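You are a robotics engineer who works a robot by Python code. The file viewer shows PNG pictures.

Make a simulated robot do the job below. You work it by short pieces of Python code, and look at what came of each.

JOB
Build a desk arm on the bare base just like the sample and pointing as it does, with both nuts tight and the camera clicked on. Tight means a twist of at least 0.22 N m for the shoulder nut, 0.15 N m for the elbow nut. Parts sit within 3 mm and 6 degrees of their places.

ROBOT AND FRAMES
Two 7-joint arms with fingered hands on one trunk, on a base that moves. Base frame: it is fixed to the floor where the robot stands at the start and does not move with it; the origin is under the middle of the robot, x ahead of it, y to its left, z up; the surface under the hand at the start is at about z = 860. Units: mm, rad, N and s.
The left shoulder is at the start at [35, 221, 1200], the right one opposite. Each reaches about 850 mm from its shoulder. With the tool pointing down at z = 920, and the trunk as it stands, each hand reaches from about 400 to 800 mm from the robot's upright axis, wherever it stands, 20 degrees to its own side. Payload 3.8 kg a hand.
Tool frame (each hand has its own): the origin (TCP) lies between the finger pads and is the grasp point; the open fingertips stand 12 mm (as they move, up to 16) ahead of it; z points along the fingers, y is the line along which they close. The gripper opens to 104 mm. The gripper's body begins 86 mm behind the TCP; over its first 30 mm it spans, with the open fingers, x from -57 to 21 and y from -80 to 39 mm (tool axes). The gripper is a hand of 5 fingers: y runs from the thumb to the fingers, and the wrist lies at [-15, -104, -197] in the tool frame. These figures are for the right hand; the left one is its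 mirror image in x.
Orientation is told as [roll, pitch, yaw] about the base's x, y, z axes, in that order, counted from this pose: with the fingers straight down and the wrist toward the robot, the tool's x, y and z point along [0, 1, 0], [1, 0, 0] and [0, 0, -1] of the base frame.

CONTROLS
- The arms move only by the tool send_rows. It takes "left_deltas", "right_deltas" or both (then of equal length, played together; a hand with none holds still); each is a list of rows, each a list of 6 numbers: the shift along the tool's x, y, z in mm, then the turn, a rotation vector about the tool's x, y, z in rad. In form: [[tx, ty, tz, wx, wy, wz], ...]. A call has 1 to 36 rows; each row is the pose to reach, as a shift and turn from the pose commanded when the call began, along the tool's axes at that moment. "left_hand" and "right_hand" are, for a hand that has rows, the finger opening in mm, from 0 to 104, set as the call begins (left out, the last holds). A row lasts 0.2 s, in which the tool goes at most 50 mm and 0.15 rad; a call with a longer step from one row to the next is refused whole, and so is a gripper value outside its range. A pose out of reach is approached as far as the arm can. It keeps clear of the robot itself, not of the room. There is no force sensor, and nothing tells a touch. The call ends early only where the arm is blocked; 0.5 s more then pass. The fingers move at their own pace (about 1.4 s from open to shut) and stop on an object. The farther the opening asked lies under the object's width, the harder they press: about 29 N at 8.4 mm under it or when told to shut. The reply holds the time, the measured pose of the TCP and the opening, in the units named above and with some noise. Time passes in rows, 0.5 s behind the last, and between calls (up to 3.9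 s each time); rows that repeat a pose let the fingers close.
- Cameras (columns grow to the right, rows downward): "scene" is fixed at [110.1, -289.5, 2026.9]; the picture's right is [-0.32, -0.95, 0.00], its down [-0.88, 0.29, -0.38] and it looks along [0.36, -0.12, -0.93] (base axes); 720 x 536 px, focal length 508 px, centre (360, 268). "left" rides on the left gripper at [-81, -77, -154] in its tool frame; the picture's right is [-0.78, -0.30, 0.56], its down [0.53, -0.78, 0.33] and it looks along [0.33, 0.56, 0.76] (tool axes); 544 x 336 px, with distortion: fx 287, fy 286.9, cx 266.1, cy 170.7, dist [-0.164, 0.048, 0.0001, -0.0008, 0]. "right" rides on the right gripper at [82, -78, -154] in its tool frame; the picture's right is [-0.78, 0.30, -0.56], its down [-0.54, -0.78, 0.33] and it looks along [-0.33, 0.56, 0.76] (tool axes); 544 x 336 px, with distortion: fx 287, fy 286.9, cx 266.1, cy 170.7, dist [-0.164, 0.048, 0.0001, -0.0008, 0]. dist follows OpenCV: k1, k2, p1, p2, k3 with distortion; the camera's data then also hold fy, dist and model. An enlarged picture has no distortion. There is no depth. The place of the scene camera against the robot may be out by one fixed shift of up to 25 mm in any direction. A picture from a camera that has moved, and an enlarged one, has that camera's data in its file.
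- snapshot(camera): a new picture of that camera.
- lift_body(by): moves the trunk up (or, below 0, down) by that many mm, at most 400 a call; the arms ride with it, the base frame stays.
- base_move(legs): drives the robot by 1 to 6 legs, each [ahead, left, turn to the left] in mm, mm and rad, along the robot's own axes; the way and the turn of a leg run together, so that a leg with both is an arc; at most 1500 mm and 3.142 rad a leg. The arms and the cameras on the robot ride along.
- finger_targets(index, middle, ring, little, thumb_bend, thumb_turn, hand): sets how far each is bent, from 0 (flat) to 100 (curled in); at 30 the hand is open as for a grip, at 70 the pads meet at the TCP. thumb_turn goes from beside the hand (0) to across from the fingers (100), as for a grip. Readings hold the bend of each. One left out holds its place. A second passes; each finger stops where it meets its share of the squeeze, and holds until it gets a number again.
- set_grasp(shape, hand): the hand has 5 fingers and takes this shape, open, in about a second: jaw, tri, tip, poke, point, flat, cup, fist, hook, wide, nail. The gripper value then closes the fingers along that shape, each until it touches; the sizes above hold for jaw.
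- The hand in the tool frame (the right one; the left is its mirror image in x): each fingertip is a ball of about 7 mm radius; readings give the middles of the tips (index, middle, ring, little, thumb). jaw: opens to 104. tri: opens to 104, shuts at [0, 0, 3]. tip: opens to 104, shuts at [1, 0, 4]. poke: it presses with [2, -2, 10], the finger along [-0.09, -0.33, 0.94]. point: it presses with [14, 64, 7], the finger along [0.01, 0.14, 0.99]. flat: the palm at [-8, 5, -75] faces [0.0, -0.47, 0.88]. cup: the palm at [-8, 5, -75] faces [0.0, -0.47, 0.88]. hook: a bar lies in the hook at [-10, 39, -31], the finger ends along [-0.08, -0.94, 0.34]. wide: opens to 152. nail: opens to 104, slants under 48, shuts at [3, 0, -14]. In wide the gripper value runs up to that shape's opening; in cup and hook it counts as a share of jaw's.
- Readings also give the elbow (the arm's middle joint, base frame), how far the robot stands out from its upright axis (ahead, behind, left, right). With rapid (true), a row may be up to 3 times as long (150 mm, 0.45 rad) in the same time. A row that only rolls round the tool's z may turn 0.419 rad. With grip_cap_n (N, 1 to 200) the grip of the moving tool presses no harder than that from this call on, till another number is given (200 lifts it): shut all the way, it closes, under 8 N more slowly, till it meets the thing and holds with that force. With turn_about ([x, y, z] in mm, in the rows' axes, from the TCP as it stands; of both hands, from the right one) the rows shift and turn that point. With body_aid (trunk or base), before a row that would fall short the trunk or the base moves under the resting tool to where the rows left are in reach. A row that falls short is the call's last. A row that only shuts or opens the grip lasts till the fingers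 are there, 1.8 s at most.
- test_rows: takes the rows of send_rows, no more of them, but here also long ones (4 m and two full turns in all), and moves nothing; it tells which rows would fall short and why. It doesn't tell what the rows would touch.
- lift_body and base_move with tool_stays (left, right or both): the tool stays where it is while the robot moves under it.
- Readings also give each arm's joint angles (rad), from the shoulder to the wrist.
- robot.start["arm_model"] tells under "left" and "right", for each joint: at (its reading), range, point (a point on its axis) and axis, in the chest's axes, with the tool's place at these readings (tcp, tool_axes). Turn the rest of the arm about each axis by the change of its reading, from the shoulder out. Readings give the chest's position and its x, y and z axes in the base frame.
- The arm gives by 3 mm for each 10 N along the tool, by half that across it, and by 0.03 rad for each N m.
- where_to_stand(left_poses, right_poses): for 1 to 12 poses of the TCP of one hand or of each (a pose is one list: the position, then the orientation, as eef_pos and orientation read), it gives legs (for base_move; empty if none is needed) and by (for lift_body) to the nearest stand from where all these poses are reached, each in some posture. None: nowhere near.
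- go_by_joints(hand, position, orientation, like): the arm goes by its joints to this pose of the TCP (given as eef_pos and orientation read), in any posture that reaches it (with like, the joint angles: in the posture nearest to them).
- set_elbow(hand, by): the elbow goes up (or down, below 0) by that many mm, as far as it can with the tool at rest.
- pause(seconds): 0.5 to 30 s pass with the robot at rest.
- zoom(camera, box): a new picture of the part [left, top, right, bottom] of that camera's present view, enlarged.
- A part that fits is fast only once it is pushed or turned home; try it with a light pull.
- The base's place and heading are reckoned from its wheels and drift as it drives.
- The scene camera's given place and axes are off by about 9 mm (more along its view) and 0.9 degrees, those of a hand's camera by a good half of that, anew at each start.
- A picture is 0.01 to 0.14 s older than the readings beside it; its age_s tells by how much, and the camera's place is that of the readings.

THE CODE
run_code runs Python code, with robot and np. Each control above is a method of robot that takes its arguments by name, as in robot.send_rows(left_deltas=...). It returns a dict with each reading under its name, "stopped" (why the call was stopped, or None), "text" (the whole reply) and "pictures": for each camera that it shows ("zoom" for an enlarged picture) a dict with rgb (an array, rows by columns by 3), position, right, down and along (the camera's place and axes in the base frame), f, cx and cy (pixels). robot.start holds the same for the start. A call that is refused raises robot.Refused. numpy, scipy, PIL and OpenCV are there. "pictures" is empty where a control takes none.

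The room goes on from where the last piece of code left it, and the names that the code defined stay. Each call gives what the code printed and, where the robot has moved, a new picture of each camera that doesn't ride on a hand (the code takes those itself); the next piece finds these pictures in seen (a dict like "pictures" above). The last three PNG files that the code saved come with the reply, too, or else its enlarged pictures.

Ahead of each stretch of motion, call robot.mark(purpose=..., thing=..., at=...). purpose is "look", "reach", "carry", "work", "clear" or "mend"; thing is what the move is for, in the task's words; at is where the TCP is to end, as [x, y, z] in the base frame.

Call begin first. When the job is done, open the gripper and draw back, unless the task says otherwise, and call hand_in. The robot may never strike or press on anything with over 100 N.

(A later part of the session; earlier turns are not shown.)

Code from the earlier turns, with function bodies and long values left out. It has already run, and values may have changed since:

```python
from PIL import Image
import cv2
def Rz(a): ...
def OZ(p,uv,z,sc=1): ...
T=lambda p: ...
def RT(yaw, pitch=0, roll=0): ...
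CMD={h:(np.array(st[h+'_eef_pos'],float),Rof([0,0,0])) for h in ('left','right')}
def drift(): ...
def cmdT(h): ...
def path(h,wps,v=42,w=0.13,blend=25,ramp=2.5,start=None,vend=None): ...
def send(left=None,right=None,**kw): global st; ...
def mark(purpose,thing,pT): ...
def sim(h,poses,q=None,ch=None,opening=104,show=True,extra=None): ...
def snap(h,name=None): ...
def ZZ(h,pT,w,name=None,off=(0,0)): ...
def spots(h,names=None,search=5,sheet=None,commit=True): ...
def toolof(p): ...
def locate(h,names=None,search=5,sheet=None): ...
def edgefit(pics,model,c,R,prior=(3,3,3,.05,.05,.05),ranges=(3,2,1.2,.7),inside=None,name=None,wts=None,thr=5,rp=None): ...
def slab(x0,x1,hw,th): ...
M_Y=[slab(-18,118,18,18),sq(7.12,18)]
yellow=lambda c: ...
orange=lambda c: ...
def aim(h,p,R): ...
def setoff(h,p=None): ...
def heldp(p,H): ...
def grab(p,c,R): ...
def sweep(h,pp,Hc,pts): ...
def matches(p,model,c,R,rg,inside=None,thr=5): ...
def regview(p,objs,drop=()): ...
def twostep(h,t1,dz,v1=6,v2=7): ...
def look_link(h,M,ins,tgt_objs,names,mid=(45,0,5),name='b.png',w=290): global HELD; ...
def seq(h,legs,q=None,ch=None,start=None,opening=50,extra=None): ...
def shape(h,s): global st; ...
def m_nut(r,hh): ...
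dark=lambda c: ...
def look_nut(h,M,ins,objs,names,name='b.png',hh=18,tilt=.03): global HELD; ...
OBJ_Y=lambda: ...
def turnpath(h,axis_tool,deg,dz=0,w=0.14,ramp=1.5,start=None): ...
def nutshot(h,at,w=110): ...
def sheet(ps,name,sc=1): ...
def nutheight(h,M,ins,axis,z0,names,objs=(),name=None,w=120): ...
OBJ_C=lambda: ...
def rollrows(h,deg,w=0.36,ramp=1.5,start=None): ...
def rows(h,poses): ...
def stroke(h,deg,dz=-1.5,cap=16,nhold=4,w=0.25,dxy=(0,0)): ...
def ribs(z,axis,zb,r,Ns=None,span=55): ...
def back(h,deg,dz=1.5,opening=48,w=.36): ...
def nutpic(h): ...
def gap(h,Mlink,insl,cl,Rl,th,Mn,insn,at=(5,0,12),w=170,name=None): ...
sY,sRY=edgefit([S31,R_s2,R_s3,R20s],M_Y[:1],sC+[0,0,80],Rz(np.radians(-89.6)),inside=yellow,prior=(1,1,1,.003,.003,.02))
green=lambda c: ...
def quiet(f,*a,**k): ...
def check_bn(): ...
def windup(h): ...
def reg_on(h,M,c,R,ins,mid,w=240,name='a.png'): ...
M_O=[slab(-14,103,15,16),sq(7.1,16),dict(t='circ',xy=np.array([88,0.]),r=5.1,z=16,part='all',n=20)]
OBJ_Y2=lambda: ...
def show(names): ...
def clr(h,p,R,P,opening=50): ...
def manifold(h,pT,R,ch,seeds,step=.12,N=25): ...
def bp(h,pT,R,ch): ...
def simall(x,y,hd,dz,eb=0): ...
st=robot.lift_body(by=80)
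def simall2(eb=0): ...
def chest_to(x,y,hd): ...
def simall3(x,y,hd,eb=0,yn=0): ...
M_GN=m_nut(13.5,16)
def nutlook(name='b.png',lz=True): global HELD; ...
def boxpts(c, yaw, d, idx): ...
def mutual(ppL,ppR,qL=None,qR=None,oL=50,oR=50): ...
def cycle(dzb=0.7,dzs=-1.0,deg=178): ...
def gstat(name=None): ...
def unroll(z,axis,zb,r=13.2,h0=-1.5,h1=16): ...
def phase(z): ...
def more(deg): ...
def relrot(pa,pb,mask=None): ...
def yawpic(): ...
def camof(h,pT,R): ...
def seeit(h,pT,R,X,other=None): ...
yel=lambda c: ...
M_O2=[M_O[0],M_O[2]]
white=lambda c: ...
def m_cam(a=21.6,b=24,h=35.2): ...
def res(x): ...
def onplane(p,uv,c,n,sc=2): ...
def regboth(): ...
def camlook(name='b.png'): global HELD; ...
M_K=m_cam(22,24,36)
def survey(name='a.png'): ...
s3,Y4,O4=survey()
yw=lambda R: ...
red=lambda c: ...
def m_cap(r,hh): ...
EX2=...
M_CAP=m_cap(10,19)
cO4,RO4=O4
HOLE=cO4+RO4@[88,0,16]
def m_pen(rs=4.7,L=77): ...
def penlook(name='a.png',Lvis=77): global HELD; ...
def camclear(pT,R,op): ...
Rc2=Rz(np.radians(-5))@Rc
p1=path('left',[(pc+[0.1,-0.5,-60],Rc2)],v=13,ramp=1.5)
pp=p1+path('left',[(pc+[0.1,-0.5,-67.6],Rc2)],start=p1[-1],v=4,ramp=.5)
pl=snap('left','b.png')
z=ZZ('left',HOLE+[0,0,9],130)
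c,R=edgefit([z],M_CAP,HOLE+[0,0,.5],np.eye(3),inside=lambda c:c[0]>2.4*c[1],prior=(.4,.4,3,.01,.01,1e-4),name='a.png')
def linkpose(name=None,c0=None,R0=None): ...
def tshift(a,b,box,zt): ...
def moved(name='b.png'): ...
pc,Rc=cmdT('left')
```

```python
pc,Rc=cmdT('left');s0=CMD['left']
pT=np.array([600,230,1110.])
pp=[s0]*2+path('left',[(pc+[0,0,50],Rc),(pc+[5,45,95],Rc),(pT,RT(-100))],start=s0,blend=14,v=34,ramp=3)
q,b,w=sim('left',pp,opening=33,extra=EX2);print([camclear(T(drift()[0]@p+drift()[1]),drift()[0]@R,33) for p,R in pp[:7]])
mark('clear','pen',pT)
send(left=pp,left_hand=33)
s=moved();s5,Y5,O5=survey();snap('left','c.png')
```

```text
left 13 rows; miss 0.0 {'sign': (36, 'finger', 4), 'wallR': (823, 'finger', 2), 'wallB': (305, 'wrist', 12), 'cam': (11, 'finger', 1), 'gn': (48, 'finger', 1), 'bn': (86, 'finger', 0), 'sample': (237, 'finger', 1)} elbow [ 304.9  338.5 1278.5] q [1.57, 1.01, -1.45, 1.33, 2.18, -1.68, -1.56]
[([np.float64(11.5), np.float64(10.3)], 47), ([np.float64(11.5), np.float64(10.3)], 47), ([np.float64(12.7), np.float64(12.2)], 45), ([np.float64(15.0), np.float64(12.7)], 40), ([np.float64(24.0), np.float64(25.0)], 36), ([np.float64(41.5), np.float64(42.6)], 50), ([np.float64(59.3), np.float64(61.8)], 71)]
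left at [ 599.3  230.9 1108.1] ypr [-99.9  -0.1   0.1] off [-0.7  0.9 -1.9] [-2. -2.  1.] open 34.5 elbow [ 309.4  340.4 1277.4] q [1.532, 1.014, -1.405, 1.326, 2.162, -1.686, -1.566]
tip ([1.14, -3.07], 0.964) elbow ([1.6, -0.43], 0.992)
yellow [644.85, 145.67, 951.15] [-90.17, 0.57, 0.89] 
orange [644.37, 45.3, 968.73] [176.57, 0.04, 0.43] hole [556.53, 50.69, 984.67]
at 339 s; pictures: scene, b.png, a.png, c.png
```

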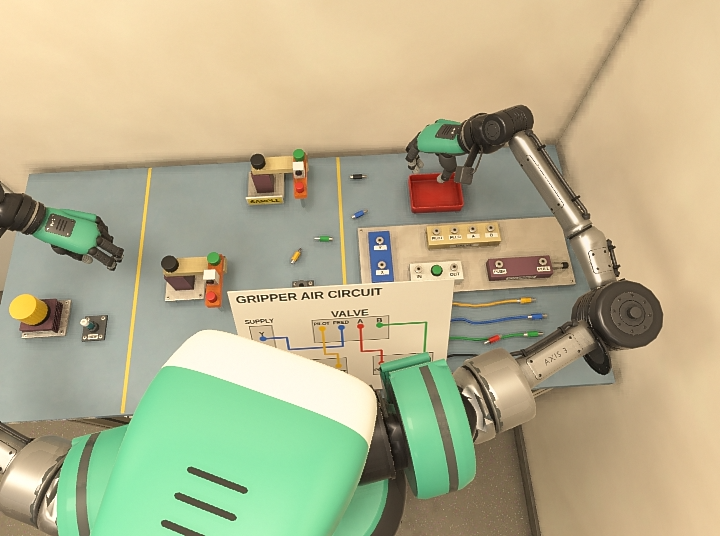

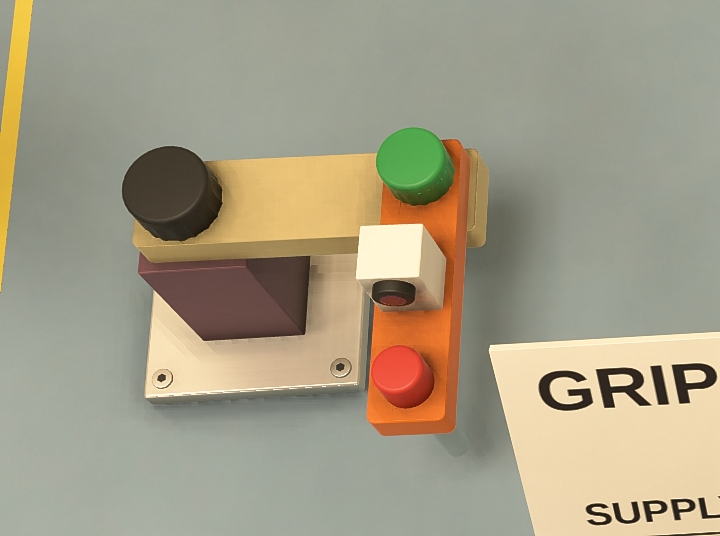

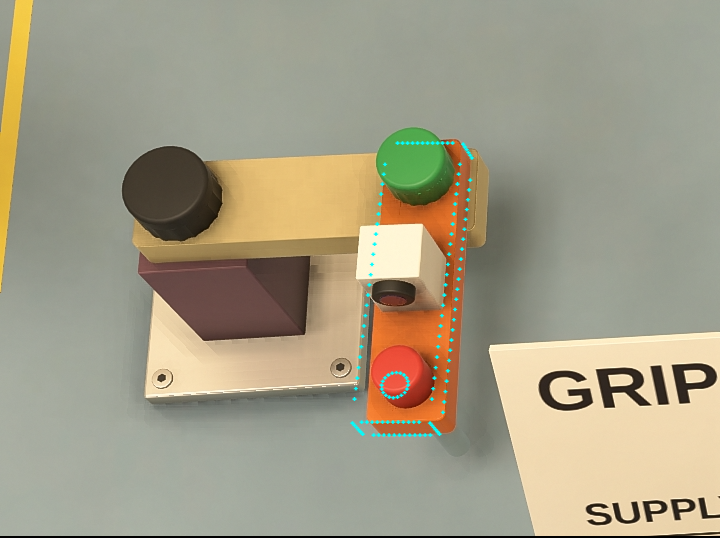

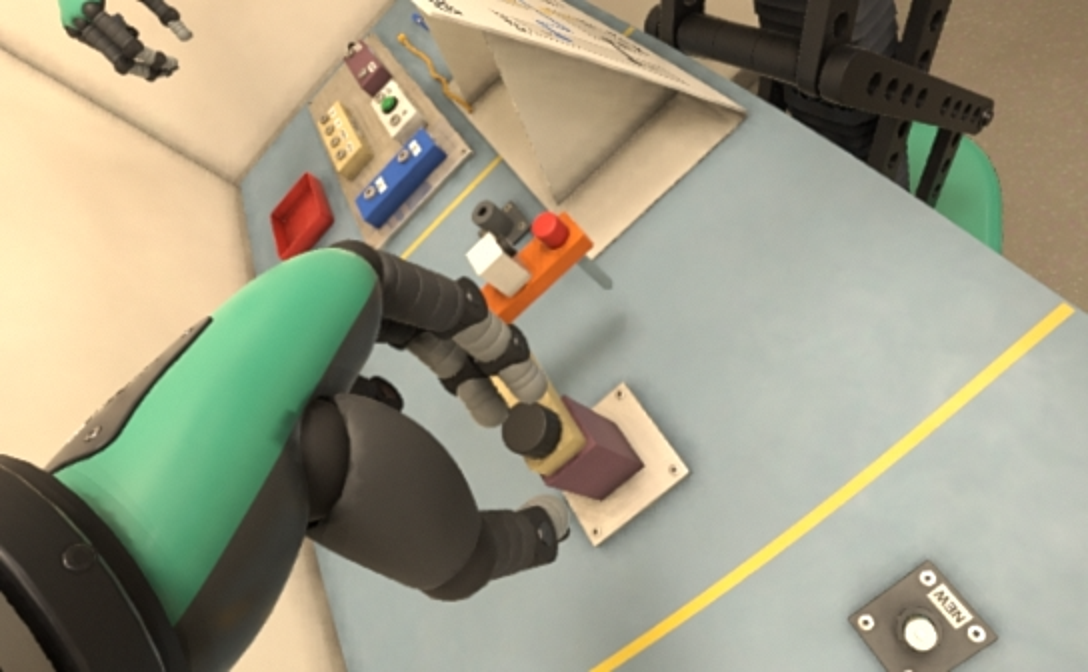

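```python
pl=locate('left',['bFL','bNL','bNR','newNR'],search=3.5)
zl=ZZ('left',(585,47,985),110)
redc=lambda c:c[0]>2.4*c[1]
def parts(ps,cy,co,Ro,label):
    a,Ra=quiet(edgefit,ps[:1],M_Y[:1],cy,Rz(np.radians(-89.8)),inside=yel,prior=(1,1,.3,.01,.01,.05))
    b,Rb=quiet(edgefit,ps,M_O[:1],co,Ro,inside=orange,prior=(2,2,.3,.01,.01,.05),ranges=(1.5,1,.7),name='a.png' if label=='mine' else None)
    k,Rk=quiet(edgefit,ps,M_K,b+Rb@[47,0,16.2],Rb@Rz(np.pi),inside=white,prior=(1,1,1.5,.02,.02,.05),ranges=(1.5,1,.7))
    p,Rp=quiet(edgefit,ps,M_CAP,b+Rb@[88,0,15.5],np.eye(3),inside=redc,prior=(1,1,1.5,.01,.01,1e-4),ranges=(1.5,1,.7))
    g,_=quiet(edgefit,ps[:1],M_GN,b+Rb@[0,0,16.6],np.eye(3),inside=green,prior=(.3,.3,1.5,.005,.005,1e-4),ranges=(1.5,1,.7))
    print(label,'yellow',yw(Ra),'orange',yw(Rb),'camera',yw(Rk))
    print('   from shoulder: elbow',(b-a).round(1),'camera',(k-a).round(1),'pen',(p-a).round(1),'green',(g-a).round(1))
    print('   on link: camera',(Rb.T@(k-b)).round(2).tolist(),'pen',(Rb.T@(p-b)).round(2).tolist(),'green',(Rb.T@(g-b)).round(2).tolist())
parts([s5,zl],np.array([644.8,145.8,951.3]),np.array([644.7,45.5,968.7]),Rz(np.radians(179.8)),'mine')
sS=ZZ('scene',(880,-90,960),120);sR=ZZ('right',(850,-142,990),110)
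parts([sS,sR],sY,np.array([901.9,-141.9,969.1]),Rz(np.radians(180.5)),'sample')
s=snap('scene');s0_=robot.start['pictures']['scene']['rgb']
Image.fromarray(np.vstack([cv2.resize(i[140:430,:640],None,fx=2,fy=2,interpolation=cv2.INTER_CUBIC) for i in (s0_,s['rgb'])])).save('b.png')
crop=lambda p:cv2.resize(p['rgb'][115:260,105:475],None,fx=3.5,fy=3.5,interpolation=cv2.INTER_CUBIC)
Image.fromarray(np.clip((np.vstack([crop(s3),crop(s5)])/255.)**.6*255,0,255).astype(np.uint8)).save('c.png')
```

```text
left [('bFL', np.float64(9.3), np.float64(0.0)), ('bNL', np.float64(9.8), np.float64(0.1)), ('bNR', np.float64(8.9), np.float64(0.1)), ('newNR', np.float64(13.4), np.float64(0.1))]
view fix [ 0.4 -0.5 -0.1] [-0.6 -0.7 -2. ] res 0.4 tool [ 599.3  230.1 1109.1] [-100.1   -0.3    0.1] off [-0.7  0.1 -0.9]
mine yellow [-90.33, 0.11, 0.2] orange [179.5, 0.42, -0.03] camera [-0.95, -0.34, 0.37]
   from shoulder: elbow [   0.1 -100.    17.2] camera [-46.9 -99.7  32.8] pen [-87.6 -99.7  31.7] green [ -0.1 -99.9  33.9]
   on link: camera [46.9, 0.08, 15.9] pen [87.59, 0.45, 15.05] green [0.04, -0.07, 16.6]
sample yellow [-89.61, 0.11, 0.22] orange [-179.53, 0.36, -0.22] camera [-0.55, -0.47, -0.08]
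   from shoulder: elbow [  1.3 -99.9  17.3] camera [ -44.8 -100.1   32.4] pen [ -86.2 -100.5   31.5] green [  1.2 -99.9  34.4]
   on link: camera [45.94, -0.24, 15.33] pen [87.4, -0.21, 14.75] green [-0.01, -0.13, 17.03]
at 339 s; pictures: a.png, b.png, c.png
```

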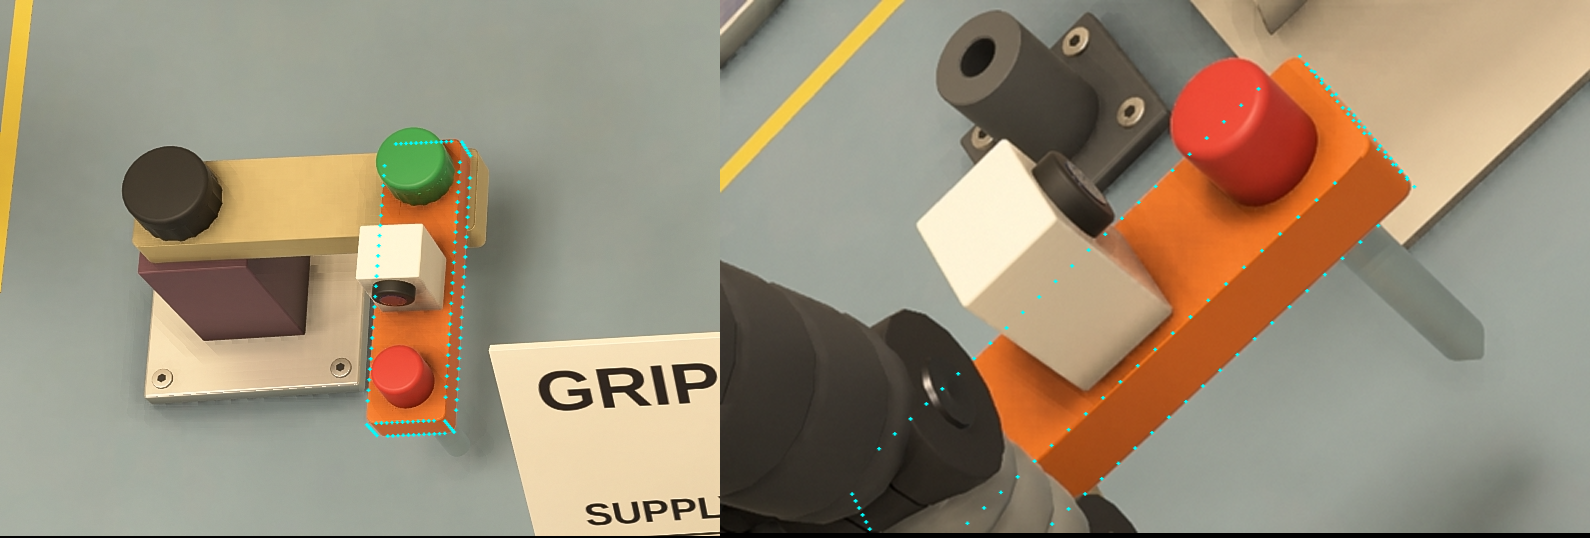

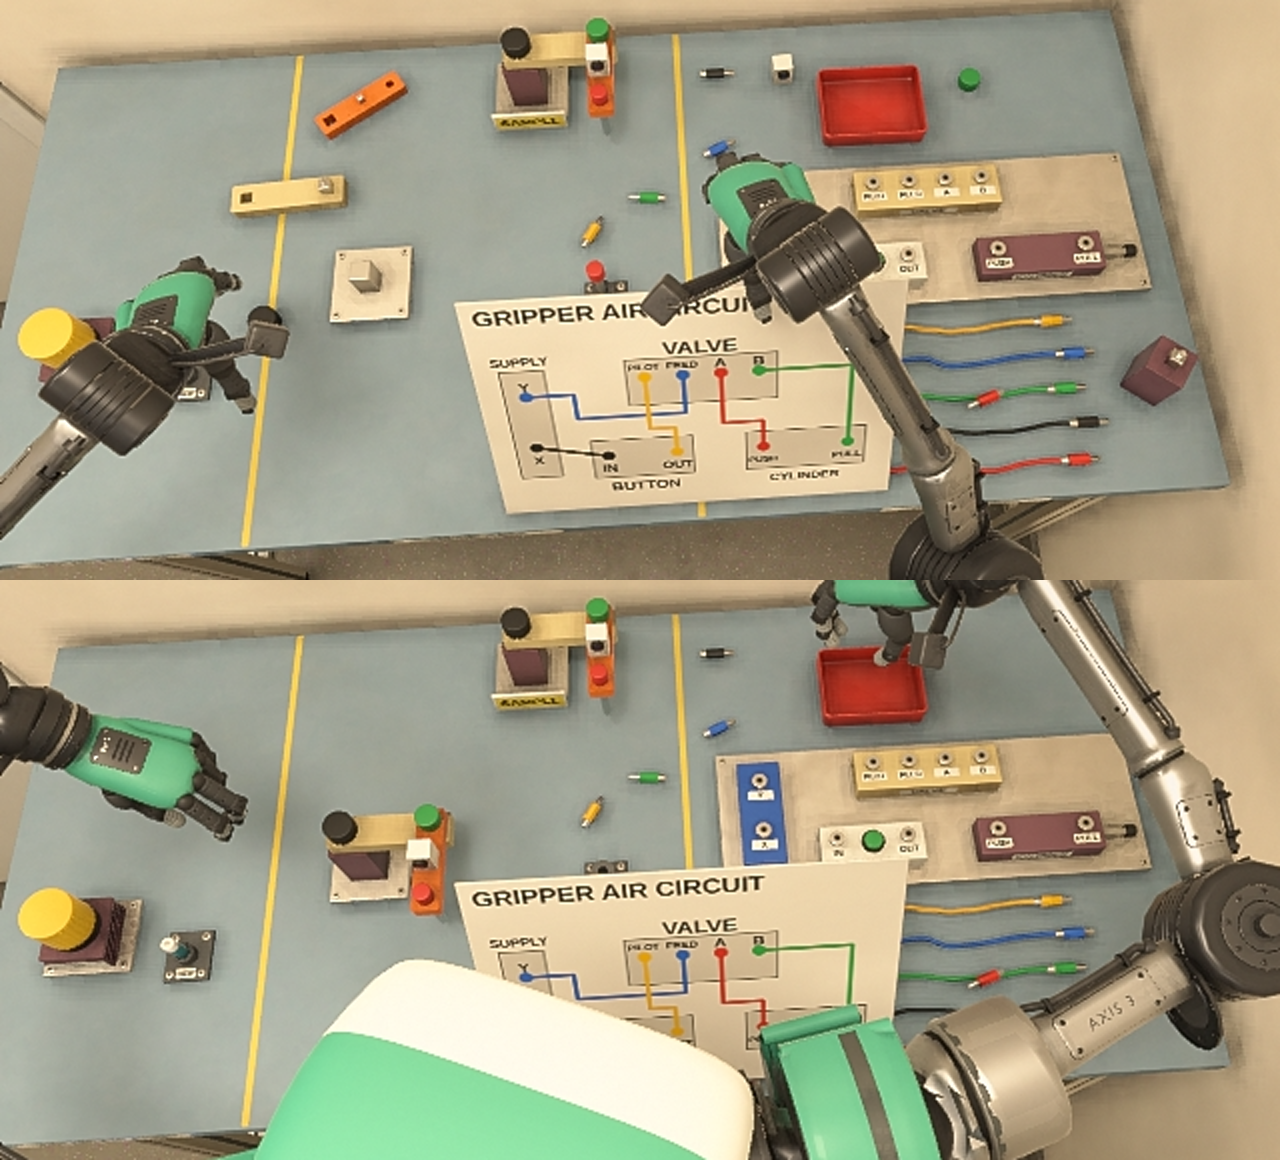

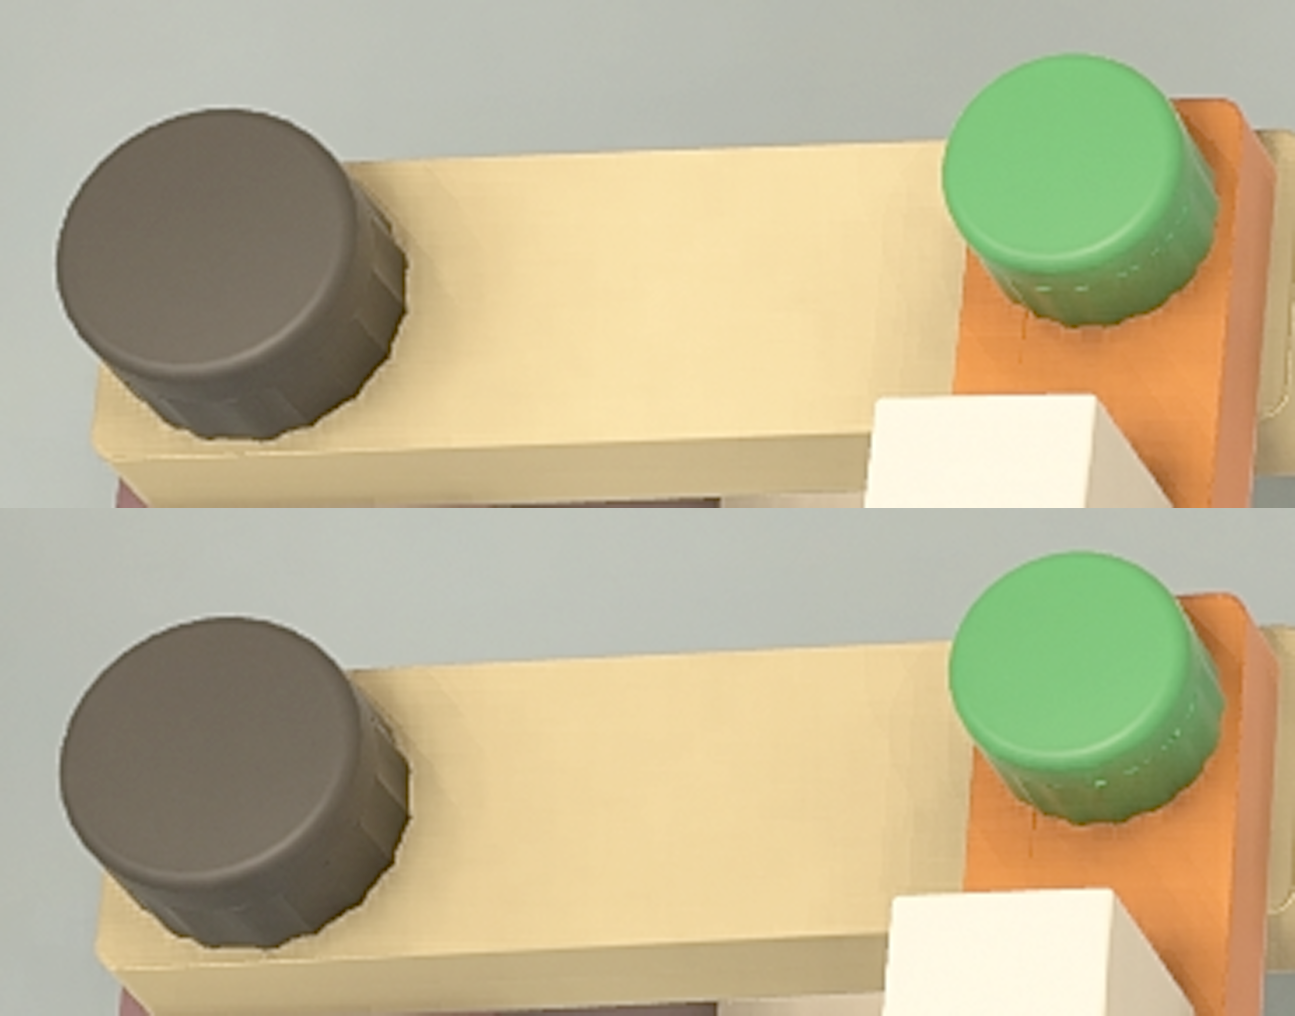

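Request:
hand_in()

```text
Handed in.
```

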